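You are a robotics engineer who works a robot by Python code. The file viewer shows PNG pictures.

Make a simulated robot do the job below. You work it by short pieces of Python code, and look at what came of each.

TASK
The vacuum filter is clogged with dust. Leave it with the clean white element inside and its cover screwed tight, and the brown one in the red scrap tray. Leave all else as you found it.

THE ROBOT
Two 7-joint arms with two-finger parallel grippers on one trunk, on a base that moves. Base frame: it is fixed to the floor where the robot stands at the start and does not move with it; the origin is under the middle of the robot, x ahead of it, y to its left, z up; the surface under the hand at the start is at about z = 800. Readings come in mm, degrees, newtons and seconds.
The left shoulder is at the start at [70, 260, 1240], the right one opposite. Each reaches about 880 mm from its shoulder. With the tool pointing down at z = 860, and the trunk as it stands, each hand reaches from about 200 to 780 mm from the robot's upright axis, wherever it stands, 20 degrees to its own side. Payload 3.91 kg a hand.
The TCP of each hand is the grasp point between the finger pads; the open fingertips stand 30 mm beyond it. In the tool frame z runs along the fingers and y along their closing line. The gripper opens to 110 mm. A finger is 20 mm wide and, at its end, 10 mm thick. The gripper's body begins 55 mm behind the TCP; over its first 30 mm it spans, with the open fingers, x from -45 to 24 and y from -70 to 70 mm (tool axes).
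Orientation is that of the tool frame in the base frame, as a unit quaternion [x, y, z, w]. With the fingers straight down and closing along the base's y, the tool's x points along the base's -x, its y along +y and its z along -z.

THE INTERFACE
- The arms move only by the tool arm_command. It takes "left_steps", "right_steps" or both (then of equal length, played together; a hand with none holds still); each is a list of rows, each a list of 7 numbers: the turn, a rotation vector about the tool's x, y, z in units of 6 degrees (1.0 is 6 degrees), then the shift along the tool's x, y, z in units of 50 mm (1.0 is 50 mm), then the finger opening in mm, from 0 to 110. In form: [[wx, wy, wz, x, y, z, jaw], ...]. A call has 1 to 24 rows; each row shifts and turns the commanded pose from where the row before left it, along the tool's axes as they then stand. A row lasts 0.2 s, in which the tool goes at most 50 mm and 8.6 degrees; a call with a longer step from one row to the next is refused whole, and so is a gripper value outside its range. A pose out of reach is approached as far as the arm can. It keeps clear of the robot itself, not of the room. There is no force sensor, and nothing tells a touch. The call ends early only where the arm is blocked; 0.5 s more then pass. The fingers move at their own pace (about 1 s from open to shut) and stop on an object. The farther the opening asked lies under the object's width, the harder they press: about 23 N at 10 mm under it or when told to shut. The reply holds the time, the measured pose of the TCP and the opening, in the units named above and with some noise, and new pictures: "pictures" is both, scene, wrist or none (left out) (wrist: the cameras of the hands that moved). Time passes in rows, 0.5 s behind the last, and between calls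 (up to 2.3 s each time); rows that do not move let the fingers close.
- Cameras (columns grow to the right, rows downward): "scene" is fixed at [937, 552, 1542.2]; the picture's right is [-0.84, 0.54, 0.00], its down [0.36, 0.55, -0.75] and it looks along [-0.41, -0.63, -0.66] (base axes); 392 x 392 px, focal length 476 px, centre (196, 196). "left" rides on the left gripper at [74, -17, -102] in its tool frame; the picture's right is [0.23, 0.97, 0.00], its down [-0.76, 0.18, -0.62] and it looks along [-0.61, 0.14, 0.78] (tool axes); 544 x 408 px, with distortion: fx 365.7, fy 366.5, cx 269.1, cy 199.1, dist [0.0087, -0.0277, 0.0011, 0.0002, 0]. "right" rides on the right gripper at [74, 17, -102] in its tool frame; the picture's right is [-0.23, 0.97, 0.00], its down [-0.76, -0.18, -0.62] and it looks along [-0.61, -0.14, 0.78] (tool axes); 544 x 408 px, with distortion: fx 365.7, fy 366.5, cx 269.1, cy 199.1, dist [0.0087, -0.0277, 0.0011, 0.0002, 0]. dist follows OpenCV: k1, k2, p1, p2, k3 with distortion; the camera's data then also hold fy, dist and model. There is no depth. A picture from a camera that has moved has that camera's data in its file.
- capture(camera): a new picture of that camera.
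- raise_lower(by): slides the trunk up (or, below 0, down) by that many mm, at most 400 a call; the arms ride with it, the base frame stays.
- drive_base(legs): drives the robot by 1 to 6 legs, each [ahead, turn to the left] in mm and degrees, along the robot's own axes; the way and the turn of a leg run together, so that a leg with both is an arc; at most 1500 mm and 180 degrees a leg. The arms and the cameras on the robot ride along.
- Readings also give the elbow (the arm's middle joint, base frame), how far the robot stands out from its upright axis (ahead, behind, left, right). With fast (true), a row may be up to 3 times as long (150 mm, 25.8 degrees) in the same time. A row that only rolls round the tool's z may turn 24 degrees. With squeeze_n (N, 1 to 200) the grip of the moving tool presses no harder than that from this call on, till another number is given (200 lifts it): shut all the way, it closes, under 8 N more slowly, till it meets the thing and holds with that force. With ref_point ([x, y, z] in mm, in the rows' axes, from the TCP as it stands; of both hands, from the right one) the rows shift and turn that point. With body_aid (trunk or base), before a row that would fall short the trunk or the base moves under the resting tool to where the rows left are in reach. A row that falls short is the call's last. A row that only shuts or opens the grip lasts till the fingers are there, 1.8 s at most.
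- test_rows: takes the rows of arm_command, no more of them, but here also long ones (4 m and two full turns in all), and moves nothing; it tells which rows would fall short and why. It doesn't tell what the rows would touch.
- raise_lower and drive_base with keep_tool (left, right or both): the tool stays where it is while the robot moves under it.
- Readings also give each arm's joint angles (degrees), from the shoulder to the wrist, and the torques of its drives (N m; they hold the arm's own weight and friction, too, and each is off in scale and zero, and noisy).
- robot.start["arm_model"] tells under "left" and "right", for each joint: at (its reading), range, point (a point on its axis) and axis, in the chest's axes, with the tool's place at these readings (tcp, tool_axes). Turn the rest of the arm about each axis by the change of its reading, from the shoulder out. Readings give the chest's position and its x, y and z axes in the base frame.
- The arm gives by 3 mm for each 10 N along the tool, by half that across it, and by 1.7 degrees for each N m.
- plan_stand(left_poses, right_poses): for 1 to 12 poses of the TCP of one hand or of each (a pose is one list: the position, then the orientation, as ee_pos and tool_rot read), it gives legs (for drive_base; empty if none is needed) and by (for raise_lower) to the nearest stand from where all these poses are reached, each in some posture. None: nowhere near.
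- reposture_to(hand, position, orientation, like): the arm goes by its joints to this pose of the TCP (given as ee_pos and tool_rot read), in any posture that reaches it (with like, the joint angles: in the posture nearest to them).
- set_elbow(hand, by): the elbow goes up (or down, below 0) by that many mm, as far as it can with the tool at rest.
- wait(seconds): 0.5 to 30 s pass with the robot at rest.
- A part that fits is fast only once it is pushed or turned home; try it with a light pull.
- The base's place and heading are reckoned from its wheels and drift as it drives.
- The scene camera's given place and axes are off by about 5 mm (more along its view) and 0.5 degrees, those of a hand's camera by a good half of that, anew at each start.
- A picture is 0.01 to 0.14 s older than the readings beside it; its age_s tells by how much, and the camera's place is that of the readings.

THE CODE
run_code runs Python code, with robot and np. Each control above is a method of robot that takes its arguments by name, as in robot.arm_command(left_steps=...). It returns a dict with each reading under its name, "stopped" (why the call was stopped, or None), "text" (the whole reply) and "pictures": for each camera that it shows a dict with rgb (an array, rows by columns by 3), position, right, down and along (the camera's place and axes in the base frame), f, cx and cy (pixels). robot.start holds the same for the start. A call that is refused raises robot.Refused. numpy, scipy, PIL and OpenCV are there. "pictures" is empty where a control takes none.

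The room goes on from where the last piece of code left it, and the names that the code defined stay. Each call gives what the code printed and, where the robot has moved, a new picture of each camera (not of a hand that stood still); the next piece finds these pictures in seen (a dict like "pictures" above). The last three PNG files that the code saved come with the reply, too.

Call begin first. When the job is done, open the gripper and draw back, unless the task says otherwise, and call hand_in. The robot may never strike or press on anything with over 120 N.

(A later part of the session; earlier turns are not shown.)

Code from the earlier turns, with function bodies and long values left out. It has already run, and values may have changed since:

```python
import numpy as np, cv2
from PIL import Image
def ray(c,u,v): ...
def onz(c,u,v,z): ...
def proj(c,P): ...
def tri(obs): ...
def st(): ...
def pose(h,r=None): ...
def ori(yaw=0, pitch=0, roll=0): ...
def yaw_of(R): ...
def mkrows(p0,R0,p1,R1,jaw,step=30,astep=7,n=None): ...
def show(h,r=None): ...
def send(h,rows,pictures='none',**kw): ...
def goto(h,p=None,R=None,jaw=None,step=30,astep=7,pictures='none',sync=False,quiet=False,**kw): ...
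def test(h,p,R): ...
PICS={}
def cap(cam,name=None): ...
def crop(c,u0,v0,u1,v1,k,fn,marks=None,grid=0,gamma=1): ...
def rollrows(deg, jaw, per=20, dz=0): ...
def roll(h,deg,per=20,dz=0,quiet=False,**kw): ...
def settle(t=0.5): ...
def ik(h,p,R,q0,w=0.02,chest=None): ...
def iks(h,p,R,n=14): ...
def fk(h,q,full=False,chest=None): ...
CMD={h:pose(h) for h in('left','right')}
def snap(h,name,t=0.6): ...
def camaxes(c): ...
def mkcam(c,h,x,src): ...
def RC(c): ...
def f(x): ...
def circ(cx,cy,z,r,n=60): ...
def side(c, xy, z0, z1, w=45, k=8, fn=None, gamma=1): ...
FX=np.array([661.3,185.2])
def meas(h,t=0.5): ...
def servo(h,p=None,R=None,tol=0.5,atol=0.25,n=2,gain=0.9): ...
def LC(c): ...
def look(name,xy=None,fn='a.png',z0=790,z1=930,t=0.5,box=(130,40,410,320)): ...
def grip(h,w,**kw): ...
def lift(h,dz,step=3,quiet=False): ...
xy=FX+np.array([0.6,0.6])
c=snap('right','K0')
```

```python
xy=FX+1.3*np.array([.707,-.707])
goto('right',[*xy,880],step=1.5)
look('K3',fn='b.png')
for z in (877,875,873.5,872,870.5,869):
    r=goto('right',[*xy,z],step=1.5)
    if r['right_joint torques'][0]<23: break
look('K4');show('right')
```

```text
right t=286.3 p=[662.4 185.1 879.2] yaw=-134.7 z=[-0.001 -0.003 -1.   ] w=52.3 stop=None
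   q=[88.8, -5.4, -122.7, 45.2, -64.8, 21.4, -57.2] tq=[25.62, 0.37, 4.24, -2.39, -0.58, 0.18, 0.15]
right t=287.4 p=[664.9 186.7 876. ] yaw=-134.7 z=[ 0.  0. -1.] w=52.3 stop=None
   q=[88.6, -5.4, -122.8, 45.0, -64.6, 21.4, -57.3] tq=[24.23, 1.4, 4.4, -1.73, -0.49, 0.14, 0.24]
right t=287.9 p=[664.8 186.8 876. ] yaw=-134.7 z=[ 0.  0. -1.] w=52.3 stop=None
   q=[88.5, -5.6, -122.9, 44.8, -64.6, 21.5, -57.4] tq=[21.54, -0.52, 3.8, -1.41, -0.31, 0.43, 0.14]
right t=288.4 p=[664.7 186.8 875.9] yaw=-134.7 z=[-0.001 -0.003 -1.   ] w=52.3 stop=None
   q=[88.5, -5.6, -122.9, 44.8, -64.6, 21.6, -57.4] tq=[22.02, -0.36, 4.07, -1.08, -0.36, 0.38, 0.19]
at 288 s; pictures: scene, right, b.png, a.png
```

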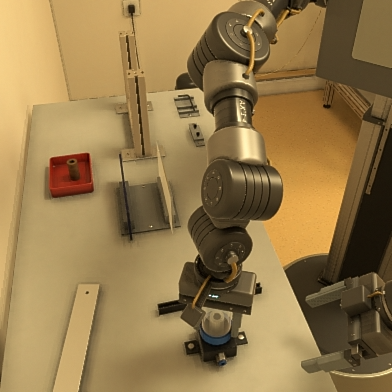

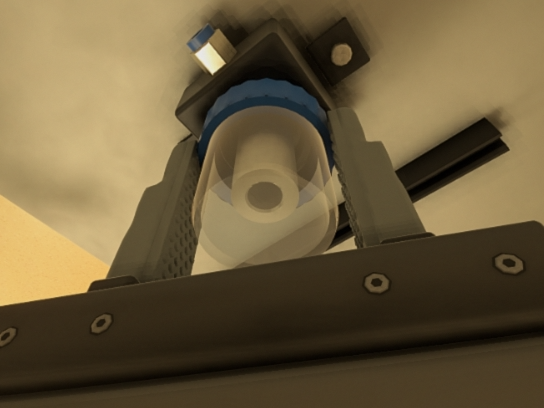

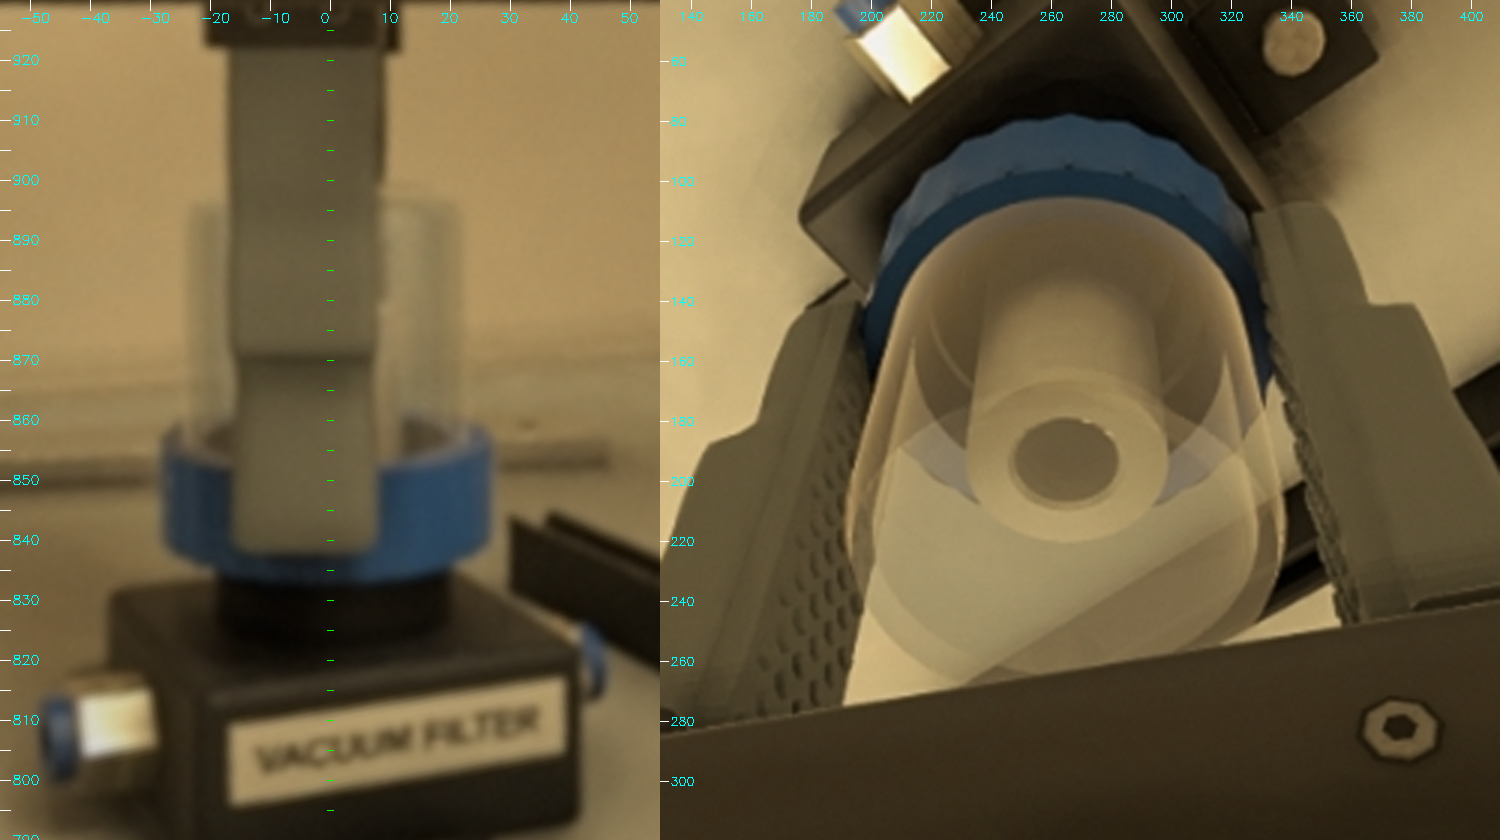

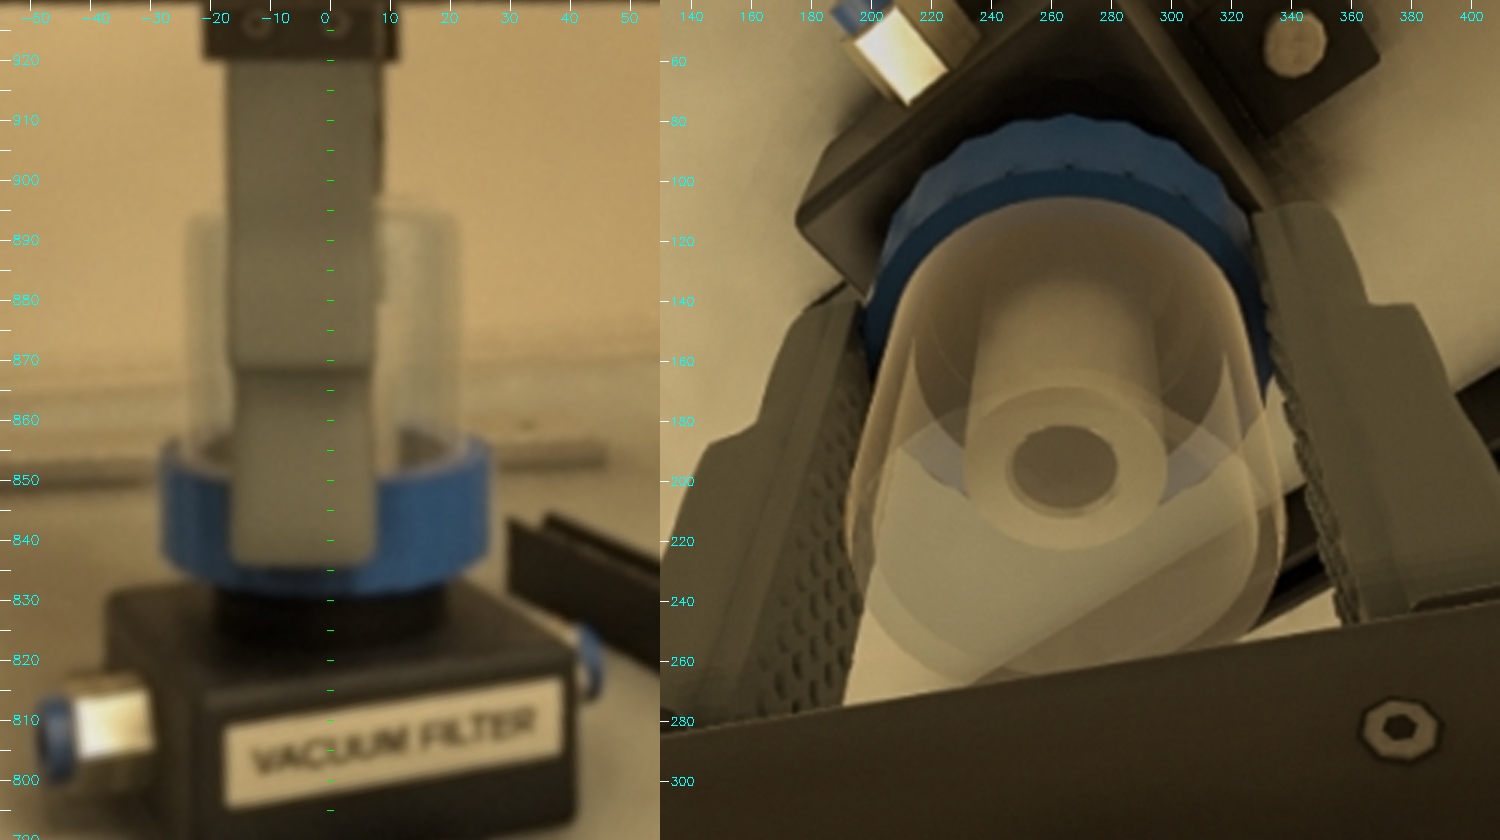

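```python
goto('right',[*xy,878],step=2)
xy=xy+1.1*np.array([-.707,-.707])+0.2*np.array([.707,-.707])
goto('right',[*xy,878],step=2)
for z in (876,874.5,873,871.5,870,868.5):
    r=goto('right',[*xy,z],step=1.5)
    if r['right_joint torques'][0]<23: break
look('K5');show('right')
```

```text
right t=289.2 p=[662.8 186.6 877.6] yaw=-134.7 z=[ 0.  0. -1.] w=52.3 stop=None
   q=[88.7, -5.5, -122.7, 45.3, -64.7, 21.2, -57.2] tq=[25.98, 1.43, 4.52, -2.14, -0.55, 0.22, 0.18]
right t=289.7 p=[663.6 184.7 877.5] yaw=-134.7 z=[-0.001 -0.003 -1.   ] w=52.3 stop=None
   q=[88.7, -5.2, -122.6, 45.6, -64.7, 21.1, -57.1] tq=[26.24, 1.27, 4.6, -2.12, -0.59, 0.22, 0.12]
right t=290.3 p=[662.5 185.7 875.7] yaw=-134.7 z=[-0.001 -0.003 -1.   ] w=52.3 stop=None
   q=[88.5, -5.4, -122.7, 45.4, -64.6, 21.1, -57.1] tq=[25.61, 0.59, 4.23, -2.22, -0.51, 0.07, 0.17]
right t=290.9 p=[662.9 185.  875.4] yaw=-134.7 z=[-0.001 -0.003 -1.   ] w=52.3 stop=None
   q=[88.4, -5.3, -122.6, 45.5, -64.5, 20.9, -57.1] tq=[26.23, 1.22, 4.65, -2.52, -0.63, 0.23, 0.16]
right t=291.4 p=[662.8 186.6 872.7] yaw=-134.7 z=[-0.003  0.001 -1.   ] w=52.3 stop=None
   q=[88.1, -5.4, -122.8, 45.1, -64.3, 21.0, -57.2] tq=[26.82, 0.07, 4.49, -2.62, -0.6, -0.01, 0.21]
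right t=291.8 p=[662.7 186.6 872.7] yaw=-134.7 z=[ 0.  0. -1.] w=52.1 stop=None
   q=[88.1, -5.3, -122.8, 45.2, -64.3, 21.0, -57.2] tq=[23.7, 1.47, 4.07, -1.81, -0.9, 0.08, 0.23]
right t=292.3 p=[662.7 186.6 872.7] yaw=-134.7 z=[ 0.  0. -1.] w=52.1 stop=None
   q=[88.1, -5.2, -122.7, 45.3, -64.2, 20.9, -57.2] tq=[22.01, 2.65, 2.85, -0.9, -1.79, 0.27, 0.18]
right t=292.8 p=[662.7 186.6 872.7] yaw=-134.7 z=[ 0.  0. -1.] w=52.1 stop=None
   q=[88.2, -5.2, -122.7, 45.3, -64.3, 20.8, -57.1] tq=[22.26, 2.83, 2.8, -1.27, -1.65, 0.3, 0.11]
at 293 s; pictures: scene, right, a.png
```

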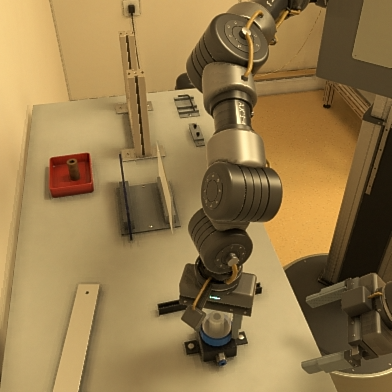

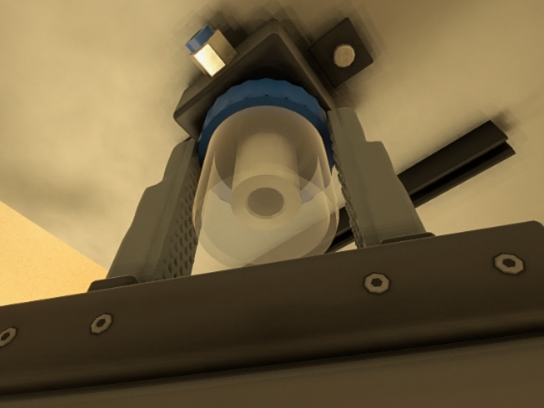

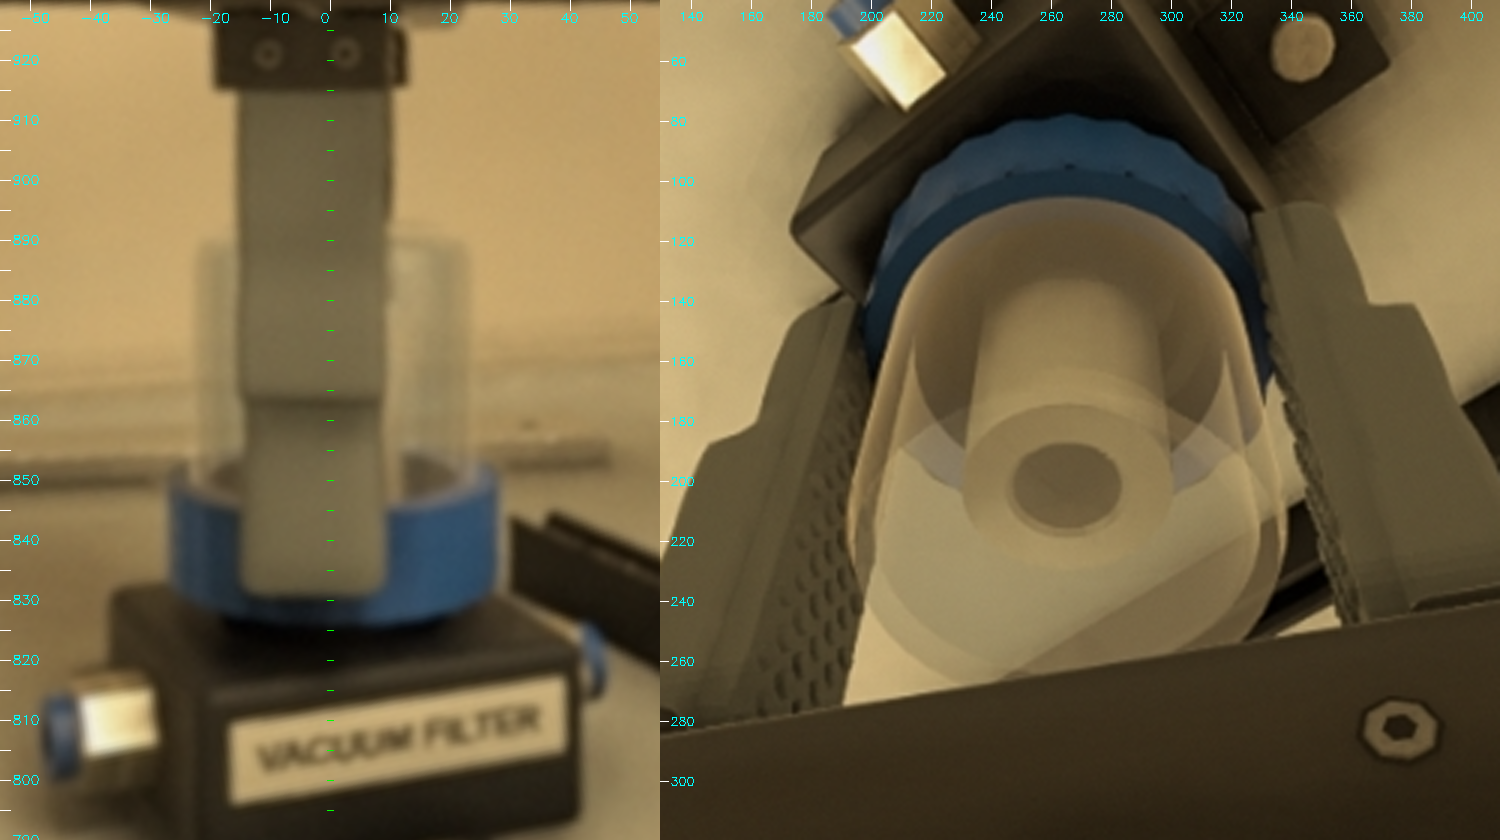

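```python
lift('right',0.7,step=1,quiet=True)
ON=0
for i in range(7):
    r=roll('right',-30,per=10,dz=-0.17);ON+=30
    if r['stopped'] or r['right_joint torques'][6]>0.45: break
look('K6');print(ON,CMD['right'][0])
```

```text
right t=294.0 p=[662.4 185.  872. ] yaw=-164.5 z=[ 0.  0. -1.] w=52.1 stop=None
   q=[85.7, -5.0, -114.9, 41.1, -70.0, 15.2, -33.4] tq=[21.9, 1.26, 3.69, -0.42, -1.3, 0.41, 0.23]
right t=295.1 p=[663.6 186.  871.7] yaw=165.1 z=[ 0.  0. -1.] w=52.1 stop=None
   q=[83.8, -5.6, -110.4, 37.1, -73.0, 11.8, -7.6] tq=[22.49, -0.57, 3.44, -0.44, -0.16, 0.24, 0.24]
right t=296.1 p=[663.3 185.5 871.5] yaw=135.2 z=[ 0.001 -0.003 -1.   ] w=52.1 stop=None
   q=[84.7, -5.1, -110.6, 38.8, -73.1, 12.0, 23.5] tq=[23.0, 0.37, 4.3, -0.76, 0.7, -0.08, 0.19]
right t=297.0 p=[662.6 184.5 872.2] yaw=105.2 z=[-0.001 -0.004 -1.   ] w=52.1 stop=None
   q=[83.9, -5.4, -109.3, 37.3, -73.8, 11.0, 52.1] tq=[23.43, -0.1, 4.37, -0.8, 0.79, -0.15, 0.23]
right t=298.1 p=[661.3 185.  871.7] yaw=75.2 z=[-0.004 -0.005 -1.   ] w=52.1 stop=None
   q=[84.5, -5.2, -109.2, 38.0, -74.3, 11.2, 82.5] tq=[23.53, -0.05, 4.4, -0.61, 0.91, -0.12, 0.23]
right t=299.2 p=[659.7 184.5 871.4] yaw=45.4 z=[-0.004  0.    -1.   ] w=52.1 stop=None
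   q=[83.9, -4.8, -107.1, 37.9, -75.1, 9.3, 111.6] tq=[21.82, 0.56, 4.23, -0.81, 0.72, -0.01, 0.15]
right t=300.2 p=[660.1 185.5 871.4] yaw=15.4 z=[-0.008 -0.001 -1.   ] w=52.1 stop=None
   q=[84.9, -5.0, -110.0, 39.0, -73.7, 12.3, 143.2] tq=[23.37, 1.59, 2.89, -2.69, 0.86, -0.72, 0.16]
210 [661.5828 183.3618 869.51  ]
at 301 s; pictures: scene, right, a.png
```

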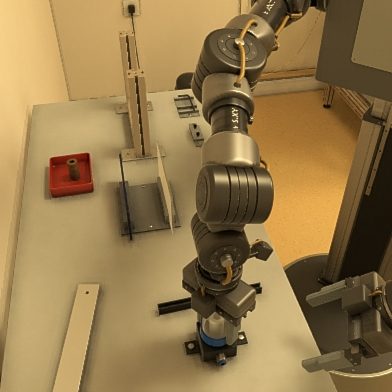

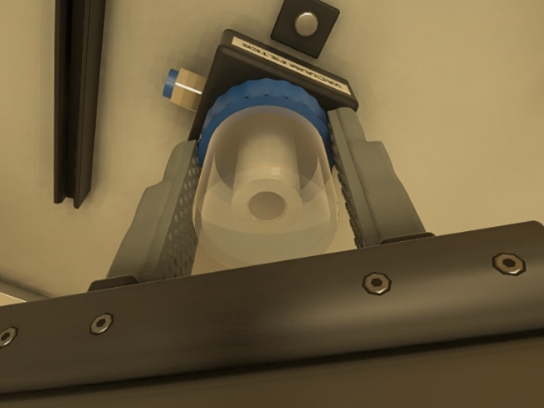

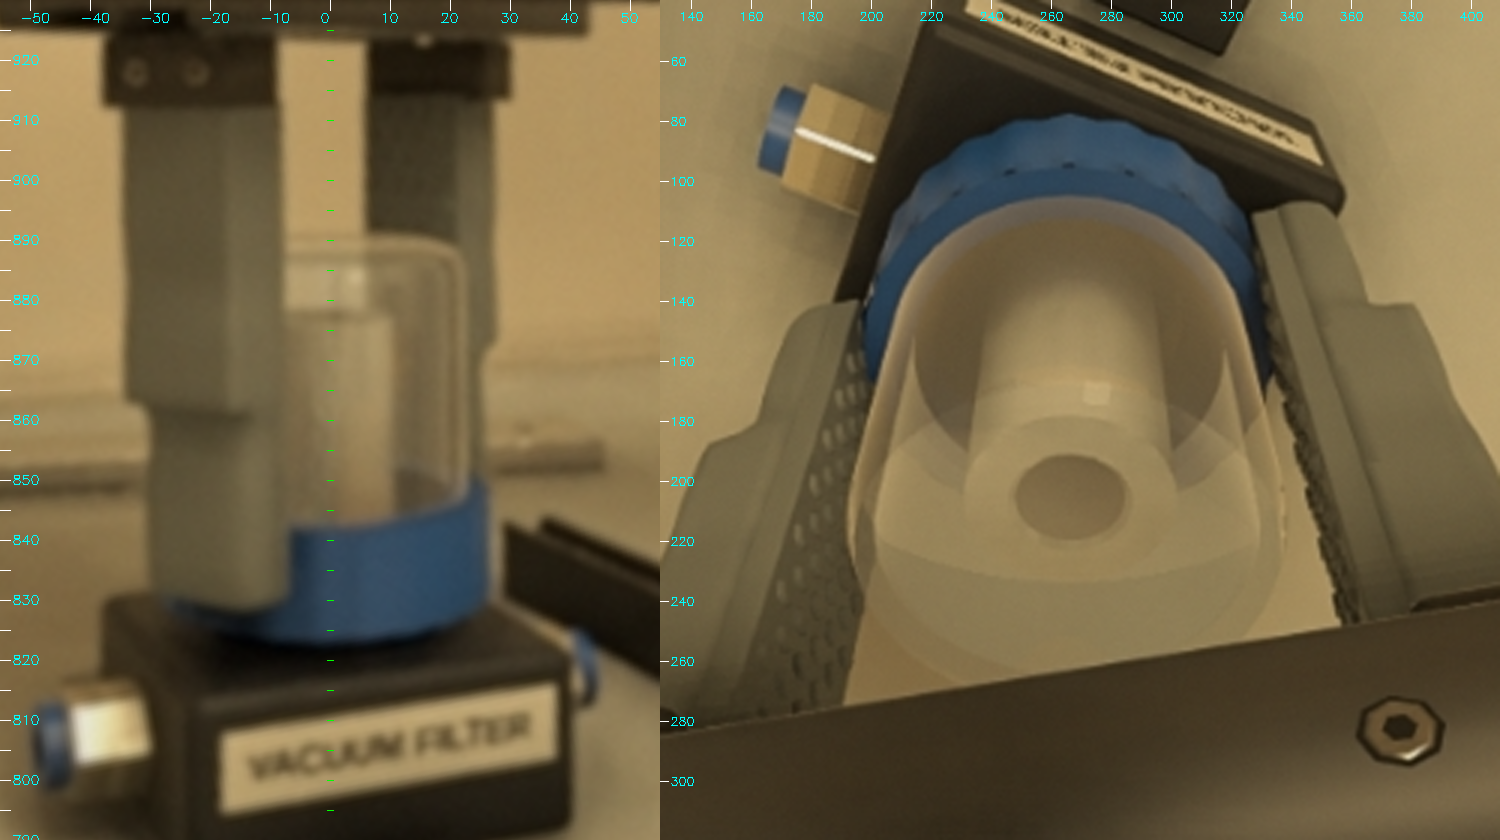

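```python
def rewind(zg,deg=310):
    grip('right',72)
    roll('right',deg,per=20,quiet=True)
    y=yaw_of(CMD['right'][1])
    goto('right',[*FX,zg],ori(y),step=2,quiet=True)
    servo('right',atol=0.5,tol=0.9,gain=0.6)
    grip('right',0)
def stroke(deg,stepdeg=31,lim=0.42):
    global ON
    done=0
    while done<deg-1e-6:
        d=min(stepdeg,deg-done)
        r=roll('right',-d,per=10.5,dz=-2*d/360);ON+=d;done+=d
        if r['stopped'] or r['right_joint torques'][6]>lim: break
lift('right',1.5,step=1,quiet=True)
rewind(870.3)
stroke(310);print(ON)
look('K7',fn='b.png')
rewind(868.6)
stroke(310);print(ON)
look('K8')
```

```text
right t=302.4 p=[663.8 186.2 869.3] yaw=15.3 z=[ 0.004  0.003 -1.   ] w=72.3 stop=None
   q=[84.8, -4.7, -109.8, 39.7, -73.2, 11.2, 143.7] tq=[25.42, 1.02, 4.47, -0.54, -0.58, 0.15, 0.19]
  err [-2.6 -2.8  1.2] [ 0.02 -0.21  0.39]
  err [-0.8  0.1  0.4] [-0.05 -0.15 -0.09]
right t=309.6 p=[662.2 184.9 869.4] yaw=-35.2 z=[-0.003 -0.001 -1.   ] w=53.3 stop=None
   q=[91.8, -6.1, -133.2, 51.1, -54.7, 27.3, -147.5] tq=[26.37, 1.15, 4.48, -3.81, -0.49, 0.21, 0.15]
right t=310.6 p=[662.4 185.  869.2] yaw=-66.1 z=[-0.003  0.002 -1.   ] w=53.3 stop=None
   q=[89.1, -5.4, -125.7, 46.8, -61.8, 23.0, -123.4] tq=[24.93, 2.22, 3.2, -3.58, -0.89, -0.37, 0.21]
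right t=311.6 p=[661.9 184.6 868.8] yaw=-97.0 z=[-0.004  0.004 -1.   ] w=53.3 stop=None
   q=[86.7, -4.9, -117.8, 43.2, -67.9, 17.4, -98.6] tq=[25.78, 1.15, 4.39, -2.21, -0.39, 0.1, 0.12]
right t=312.6 p=[662.  184.6 868.7] yaw=-128.0 z=[-0.002  0.004 -1.   ] w=53.3 stop=None
   q=[84.3, -4.7, -109.9, 39.5, -72.8, 11.3, -73.0] tq=[25.62, -0.18, 4.7, -1.23, -0.4, 0.12, 0.23]
right t=313.7 p=[662.  184.4 868.5] yaw=-158.8 z=[ 0.003  0.005 -1.   ] w=53.3 stop=None
   q=[84.5, -4.2, -109.3, 40.3, -73.0, 10.6, -41.9] tq=[23.13, 0.73, 4.11, -0.86, -1.29, 0.18, 0.26]
right t=314.8 p=[662.  184.3 868.3] yaw=169.8 z=[ 0.004  0.004 -1.   ] w=53.3 stop=None
   q=[85.1, -4.1, -109.9, 41.4, -73.0, 11.1, -9.7] tq=[24.81, -1.22, 4.86, -0.79, -0.47, 0.58, 0.15]
right t=315.8 p=[661.7 184.4 869. ] yaw=138.9 z=[ 0.001  0.004 -1.   ] w=53.3 stop=None
   q=[84.3, -4.2, -108.1, 39.9, -73.9, 9.7, 19.6] tq=[23.01, -0.24, 4.42, -0.3, -1.23, 0.6, 0.23]
right t=316.9 p=[661.6 184.4 868.9] yaw=107.8 z=[ 0.003 -0.002 -1.   ] w=53.3 stop=None
   q=[84.0, -4.5, -107.9, 39.3, -74.1, 9.3, 50.3] tq=[23.62, -1.81, 5.39, -0.12, -0.71, 0.83, 0.22]
right t=317.8 p=[661.4 184.4 868.7] yaw=76.8 z=[ 0.001 -0.002 -1.   ] w=53.3 stop=None
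   q=[84.0, -4.7, -108.6, 39.2, -73.8, 9.8, 81.6] tq=[23.78, -1.74, 5.29, -0.23, -0.7, 0.68, 0.22]
right t=318.9 p=[661.3 184.5 868.5] yaw=45.9 z=[ 0.002 -0.004 -1.   ] w=53.3 stop=None
   q=[85.7, -4.6, -111.5, 41.4, -72.6, 12.6, 114.9] tq=[23.03, -0.85, 5.44, 0.13, -0.36, 0.66, 0.22]
right t=319.8 p=[661.1 186.5 868.8] yaw=15.1 z=[ 0.  0. -1.] w=53.4 stop=None
   q=[84.8, -4.2, -106.9, 40.0, -75.4, 9.0, 143.3] tq=[22.77, -0.51, 4.85, 0.27, -0.94, 0.7, 0.2]
520
right t=320.9 p=[660.3 185.7 865.5] yaw=14.9 z=[ 0.  0. -1.] w=72.5 stop=None
   q=[84.6, -4.1, -106.6, 40.4, -75.4, 8.7, 143.6] tq=[25.71, 1.17, 4.78, -0.81, -0.7, 0.18, 0.11]
  err [0.  0.5 2.1] [0.19 0.22 0.19]
  err [ 0.4 -0.4  0.4] [0.17 0.21 0.2 ]
right t=327.6 p=[661.  185.4 868.4] yaw=-34.8 z=[-0.003  0.003 -1.   ] w=53.6 stop=None
   q=[93.1, -5.6, -133.3, 52.7, -54.2, 27.5, -146.9] tq=[26.9, 1.97, 4.6, -3.45, -0.4, 0.11, 0.16]
right t=328.7 p=[661.  185.5 868.2] yaw=-66.1 z=[-0.001  0.003 -1.   ] w=53.6 stop=None
   q=[90.5, -4.8, -125.6, 49.1, -61.7, 22.8, -122.1] tq=[28.9, 1.46, 5.58, -3.07, -0.18, -0.22, 0.23]
right t=329.7 p=[661.1 185.5 868. ] yaw=-97.0 z=[ 0.     0.003 -1.   ] w=53.6 stop=None
   q=[87.9, -4.4, -118.1, 45.2, -67.8, 17.7, -97.3] tq=[27.46, 0.9, 5.28, -2.79, -0.32, -0.09, 0.21]
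right t=330.7 p=[661.7 185.6 865.5] yaw=-127.9 z=[ 0.002  0.001 -1.   ] w=53.6 stop=None
   q=[85.5, -4.3, -110.6, 41.4, -72.9, 11.9, -71.8] tq=[27.54, 0.29, 5.42, -1.99, -0.27, -0.04, 0.23]
right t=331.7 p=[661.7 185.5 865.3] yaw=-158.7 z=[ 0.002  0.    -1.   ] w=53.6 stop=None
   q=[84.5, -4.3, -109.3, 40.4, -73.3, 10.4, -41.8] tq=[25.35, 0.27, 5.18, -0.58, -1.06, 0.48, 0.21]
right t=332.7 p=[661.8 185.4 865.1] yaw=169.9 z=[-0.002  0.    -1.   ] w=53.6 stop=None
   q=[84.1, -4.7, -108.5, 39.0, -73.9, 10.1, -11.7] tq=[26.32, -0.93, 5.42, 0.1, -0.57, 0.62, 0.22]
right t=333.7 p=[661.4 183.3 864.2] yaw=139.0 z=[ 0.  0. -1.] w=53.6 stop=None
   q=[85.0, -4.5, -109.8, 40.4, -73.5, 11.2, 20.6] tq=[25.14, -1.64, 5.55, -0.88, -0.25, 0.45, 0.2]
right t=334.7 p=[661.3 183.3 864.1] yaw=108.1 z=[ 0.    -0.003 -1.   ] w=53.6 stop=None
   q=[84.2, -4.7, -107.9, 39.0, -74.4, 9.6, 49.9] tq=[24.66, -2.11, 5.27, -0.34, -0.39, 0.66, 0.22]
right t=335.7 p=[661.2 183.3 863.9] yaw=77.1 z=[-0.002 -0.001 -1.   ] w=53.6 stop=None
   q=[84.2, -4.7, -107.7, 38.9, -74.6, 9.6, 80.8] tq=[24.74, -1.94, 5.31, -0.51, -0.36, 0.6, 0.23]
right t=336.7 p=[661.1 183.3 863.7] yaw=46.1 z=[ 0.001 -0.002 -1.   ] w=53.6 stop=None
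   q=[84.7, -4.3, -108.4, 40.3, -74.2, 10.1, 112.9] tq=[24.45, -1.44, 5.22, 0.14, -1.0, 0.95, 0.26]
right t=337.8 p=[661.3 185.2 865.8] yaw=14.9 z=[ 0.  0. -1.] w=53.6 stop=None
   q=[84.6, -4.6, -109.7, 39.7, -73.4, 11.2, 144.0] tq=[25.94, 0.44, 4.98, -0.71, -0.42, 0.3, 0.18]
830
at 338 s; pictures: scene, right, b.png, a.png
```

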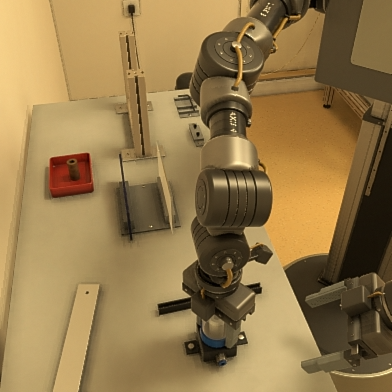

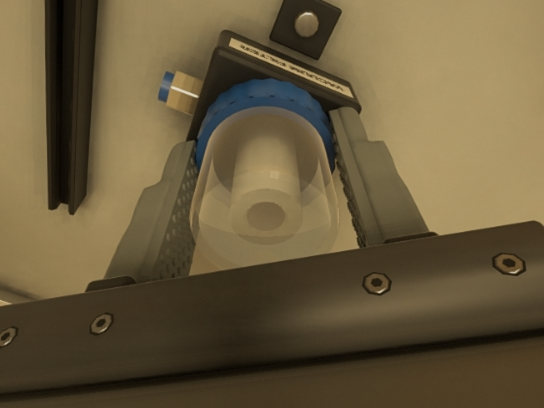

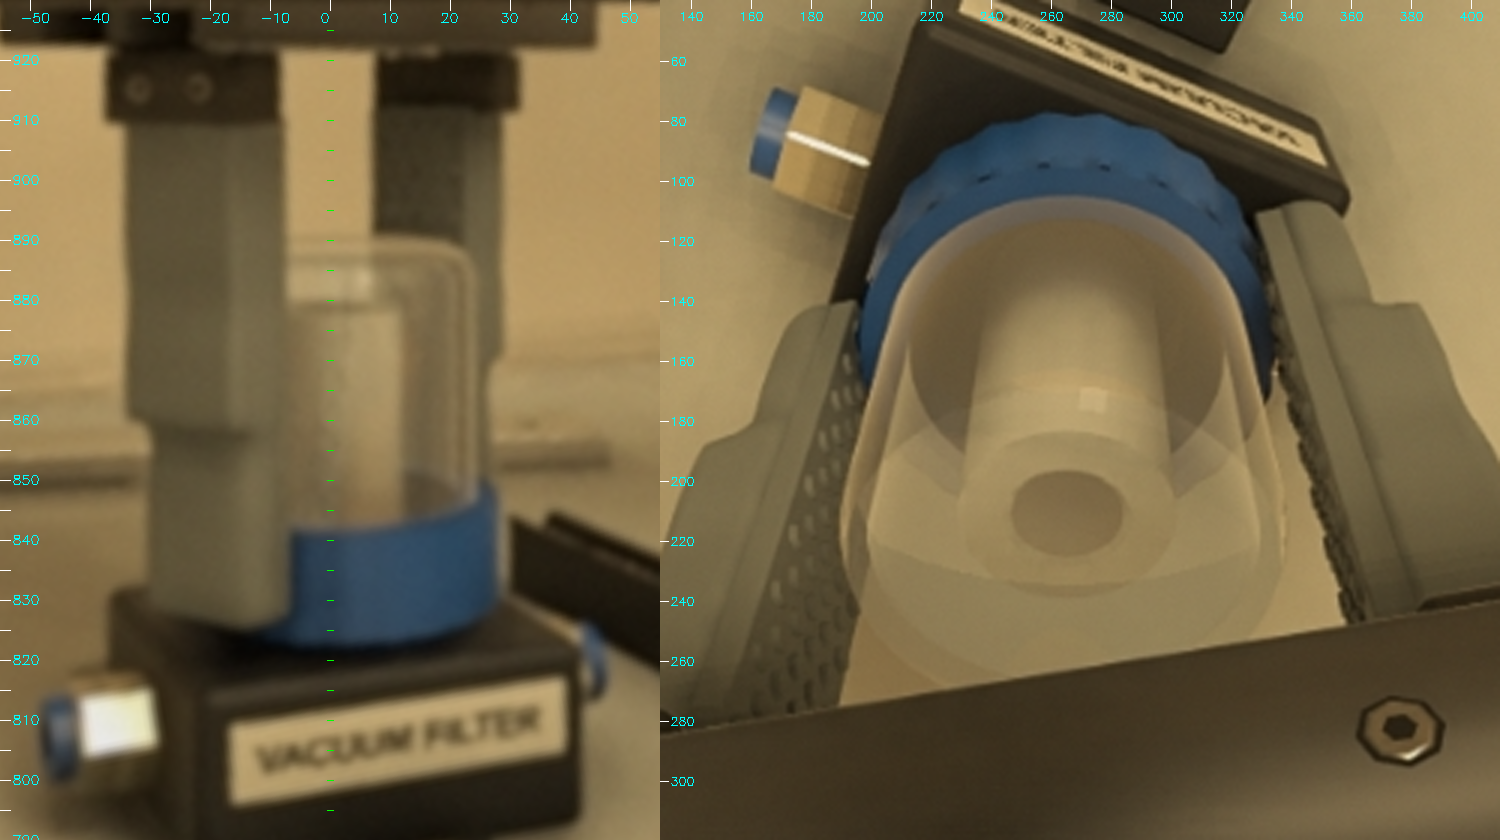

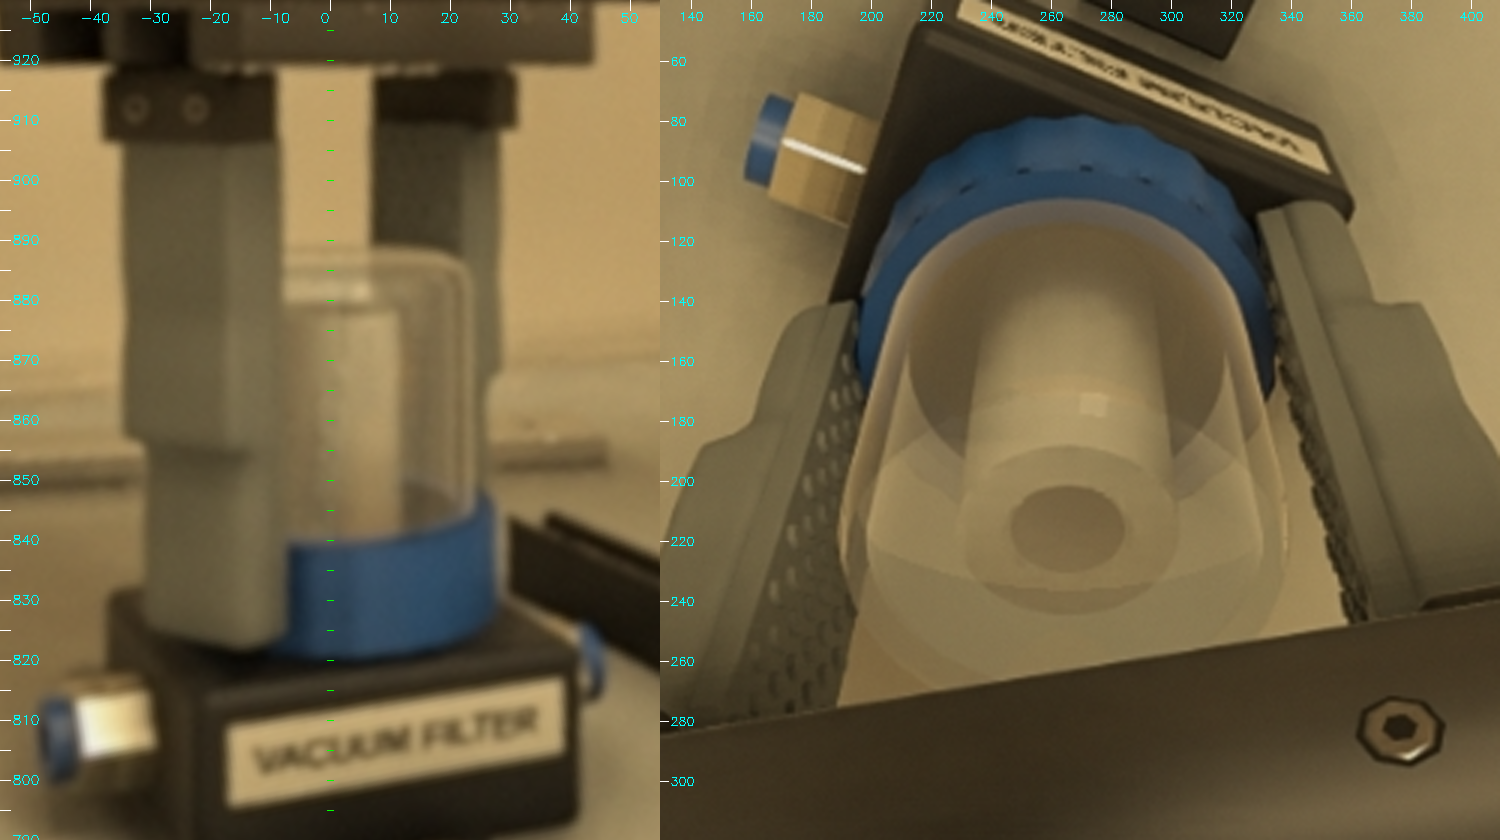

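```python
rewind(866.5)
stroke(200,stepdeg=40,lim=0.36);print(ON)
ims=[]
for i in range(12):
    r=roll('right',-8,per=4,dz=-0.04);ON+=8;print(ON)
    ims.append(crop(cap('right'),200,70,330,120,4,None))
    if r['stopped'] or r['right_joint torques'][6]>0.55: break
Image.fromarray(np.vstack(ims[-6:])).save('b.png')
look('K9')
```

```text
right t=338.8 p=[661.5 185.5 865.5] yaw=14.9 z=[ 0.  0. -1.] w=71.8 stop=None
   q=[84.6, -4.6, -109.6, 39.7, -73.4, 11.2, 144.0] tq=[25.26, -0.14, 4.4, -1.07, -0.72, 0.25, 0.12]
  err [ 1.7 -1.4  2.5] [ 0.09 -0.02  0.22]
  err [-0.2  0.4 -0.2] [ 0.06 -0.02  0.19]
right t=345.8 p=[660.8 185.5 866.3] yaw=-34.8 z=[ 0.001  0.002 -1.   ] w=52.3 stop=None
   q=[92.6, -5.9, -133.2, 52.0, -54.7, 27.2, -147.4] tq=[25.46, 1.71, 4.19, -3.11, -0.51, 0.27, 0.15]
right t=347.1 p=[661.  185.6 866.1] yaw=-75.0 z=[ 0.001  0.002 -1.   ] w=52.3 stop=None
   q=[89.3, -4.8, -123.1, 47.5, -63.8, 21.0, -115.5] tq=[24.26, 1.51, 3.88, -2.0, -1.45, 0.31, 0.2]
right t=348.2 p=[661.3 185.6 865.9] yaw=-115.0 z=[ 0.003 -0.001 -1.   ] w=52.3 stop=None
   q=[86.1, -4.4, -113.3, 42.4, -71.1, 13.9, -82.9] tq=[24.15, 0.88, 4.07, -1.2, -1.52, 0.26, 0.23]
right t=349.4 p=[661.6 184.5 865.1] yaw=-154.9 z=[ 0.  0. -1.] w=52.3 stop=None
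   q=[84.3, -4.5, -108.1, 39.4, -74.2, 9.7, -46.8] tq=[24.05, 0.46, 3.88, -0.84, -1.38, 0.4, 0.21]
right t=350.7 p=[661.6 184.2 864.8] yaw=165.2 z=[-0.002 -0.002 -1.   ] w=52.3 stop=None
   q=[84.6, -4.9, -110.4, 39.1, -73.0, 11.8, -6.3] tq=[25.05, 2.02, 4.06, -1.23, -0.63, -0.14, 0.25]
right t=351.8 p=[661.5 184.  864.6] yaw=124.8 z=[-0.001 -0.002 -1.   ] w=52.3 stop=None
   q=[84.5, -5.0, -110.3, 38.8, -73.0, 11.8, 33.8] tq=[25.48, 1.09, 3.77, -2.41, -0.03, -0.32, 0.17]
1030
right t=352.6 p=[661.4 185.  863.6] yaw=117.2 z=[ 0.  0. -1.] w=52.3 stop=None
   q=[83.9, -4.8, -108.0, 38.4, -74.2, 9.8, 40.4] tq=[23.72, 0.91, 4.35, -0.6, -0.64, 0.09, 0.21]
1038
right t=353.4 p=[661.3 185.  863.5] yaw=109.0 z=[-0.003 -0.    -1.   ] w=52.3 stop=None
   q=[83.7, -4.9, -108.4, 38.2, -73.9, 10.0, 48.6] tq=[23.91, 1.54, 4.26, -0.42, -0.55, 0.02, 0.2]
1046
right t=354.2 p=[661.3 185.  863.5] yaw=101.2 z=[-0.001 -0.002 -1.   ] w=52.3 stop=None
   q=[83.7, -5.1, -109.4, 38.0, -73.2, 10.8, 56.6] tq=[24.69, 1.92, 3.97, -1.41, -0.71, -0.21, 0.26]
1054
right t=355.0 p=[661.3 185.  863.4] yaw=93.2 z=[-0.003 -0.    -1.   ] w=52.3 stop=None
   q=[83.6, -5.0, -109.6, 38.2, -73.0, 10.8, 64.7] tq=[25.97, 2.61, 3.78, -1.93, -0.54, -0.48, 0.33]
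1062
right t=355.7 p=[661.2 185.  863.4] yaw=85.4 z=[-0.003  0.    -1.   ] w=52.3 stop=None
   q=[83.0, -5.0, -107.4, 37.2, -74.1, 9.0, 71.1] tq=[25.62, 0.8, 4.36, -1.56, -0.74, -0.07, 0.37]
1070
right t=356.4 p=[661.1 185.  863.3] yaw=77.7 z=[-0.002 -0.001 -1.   ] w=52.3 stop=None
   q=[83.5, -4.9, -108.4, 38.0, -73.7, 9.9, 79.8] tq=[26.08, 1.71, 3.91, -2.14, -0.69, -0.41, 0.43]
1078
right t=357.2 p=[661.  184.6 863.3] yaw=70.4 z=[-0.004 -0.001 -1.   ] w=53.1 stop=None
   q=[83.6, -5.2, -109.1, 37.6, -73.6, 10.7, 87.1] tq=[26.45, 2.04, 3.73, -2.75, -0.24, -0.31, 0.92]
1086
at 358 s; pictures: scene, right, b.png, a.png
```

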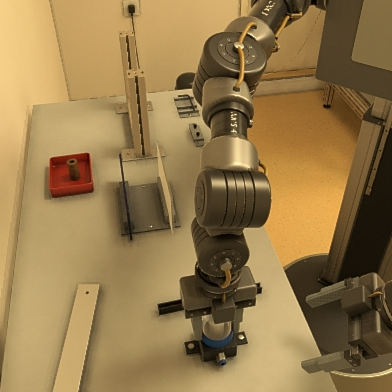

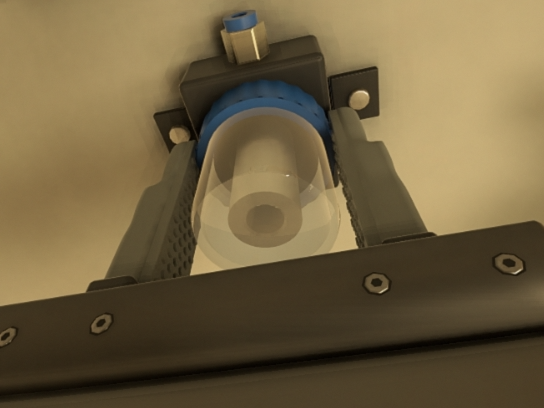

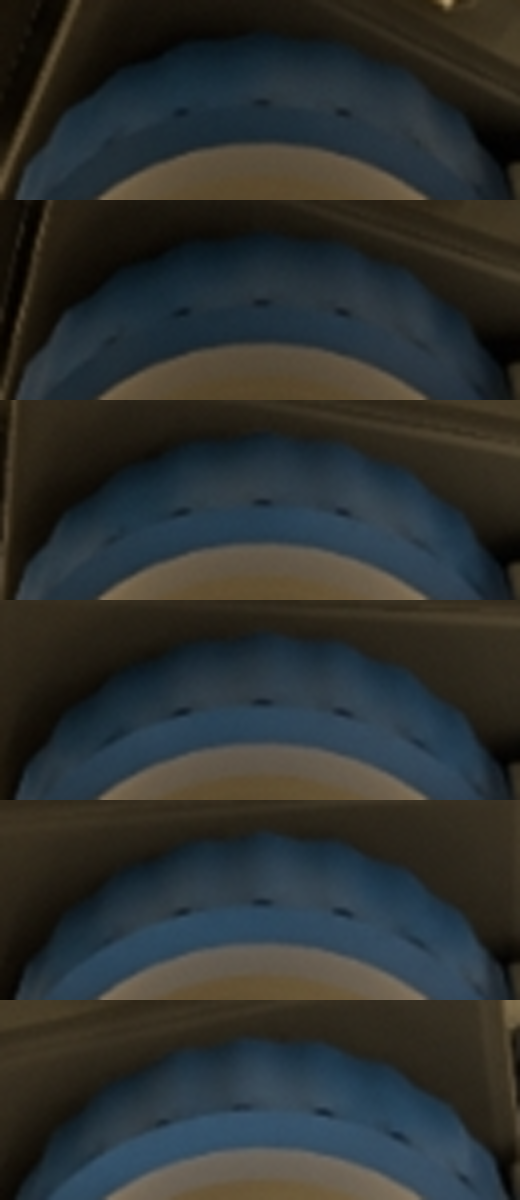

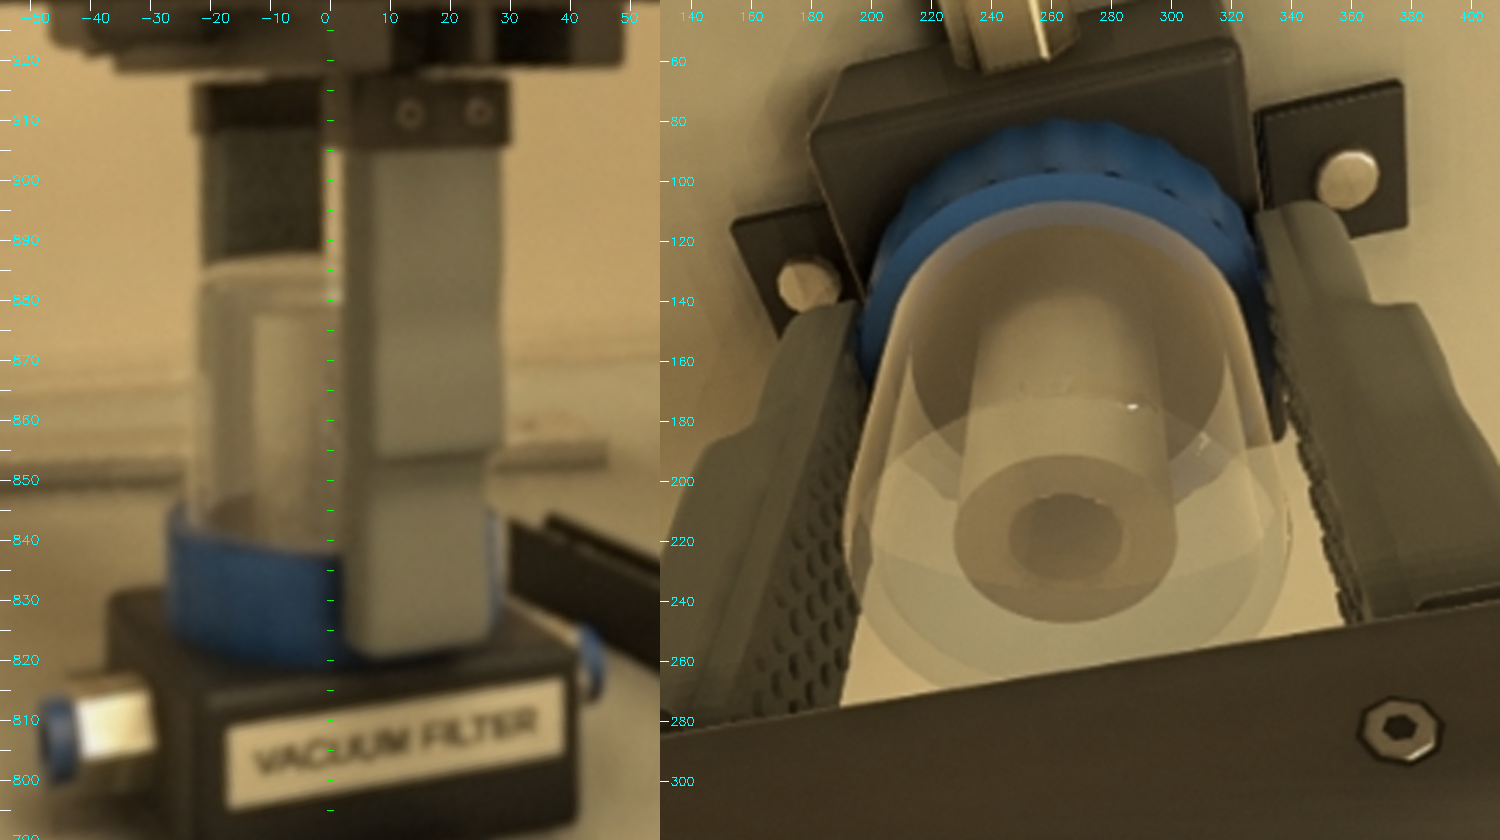

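```python
ims=[crop(cap('right'),200,70,330,120,6,None,grid=10)]
roll('right',-4,per=2)
ims.append(crop(snap('right','K10'),200,70,330,120,6,None,grid=10));show('right')
Image.fromarray(np.vstack(ims)).save('b.png')
```

```text
right t=358.4 p=[661.  184.5 863.3] yaw=66.6 z=[-0.008 -0.003 -1.   ] w=53.8 stop=None
   q=[83.3, -5.3, -108.1, 36.8, -74.3, 10.1, 90.0] tq=[26.53, 2.39, 3.98, -2.45, -0.46, -0.33, 0.83]
right t=359.0 p=[660.9 184.5 863.3] yaw=66.4 z=[-0.008 -0.003 -1.   ] w=53.6 stop=None
   q=[83.3, -5.3, -108.1, 36.7, -74.3, 10.1, 90.1] tq=[26.76, 2.48, 3.95, -2.31, -0.4, -0.31, 0.85]
at 359 s; pictures: scene, right, b.png
```

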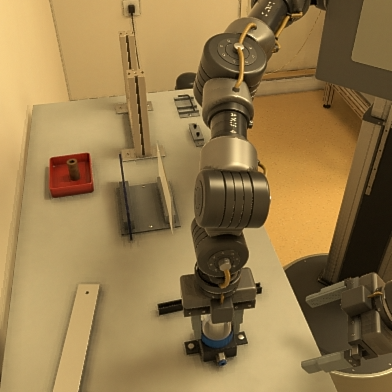

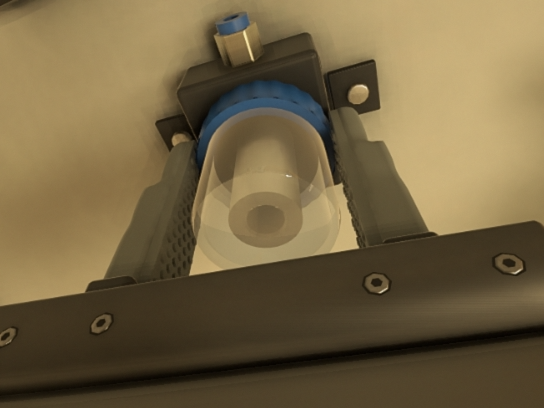

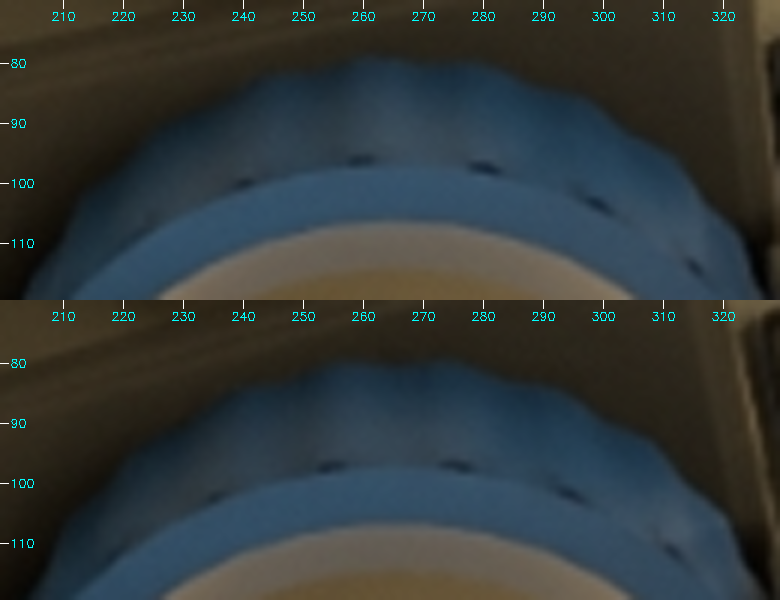

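```python
grip('right',85)
goto('right',[*FX,975],step=10)
goto('right',[590,120,980],ori(45,20),jaw=110,quiet=True)
goto('right',[590,120,915],ori(45,40))
c=snap('right','Z0');l=cap('left','Z0l')
Image.fromarray(np.hstack([side(RC(PICS[n]),FX,790,900,w=45,k=8) for n in('D0','Z0')])).save('a.png')
Image.fromarray(np.hstack([side(LC(PICS[n]),FX,790,900,w=45,k=8) for n in('O0','Z0l')])).save('b.png')
```

```text
right t=359.7 p=[662.2 185.6 864.2] yaw=65.1 z=[-0.005 -0.003 -1.   ] w=84.6 stop=None
   q=[83.1, -5.6, -108.0, 35.8, -74.4, 10.1, 90.9] tq=[25.31, 0.65, 4.27, -0.73, -0.67, 0.17, 0.19]
right t=362.3 p=[663.5 185.2 974.3] yaw=65.1 z=[-0.006 -0.002 -1.   ] w=84.6 stop=None
   q=[98.9, -2.4, -117.3, 52.9, -72.8, 23.9, 103.7] tq=[25.82, 1.74, 4.89, -2.59, -0.75, 0.27, 0.1]
right t=365.0 p=[591.3 119.  915.1] yaw=45.1 z=[ 0.451  0.454 -0.768] w=109.5 stop=None
   q=[85.9, 28.3, -107.6, 115.8, -49.6, -45.7, 141.1] tq=[20.27, 1.8, 8.42, 1.89, 0.19, -0.27, 0.15]
at 366 s; pictures: scene, right, a.png, b.png
```

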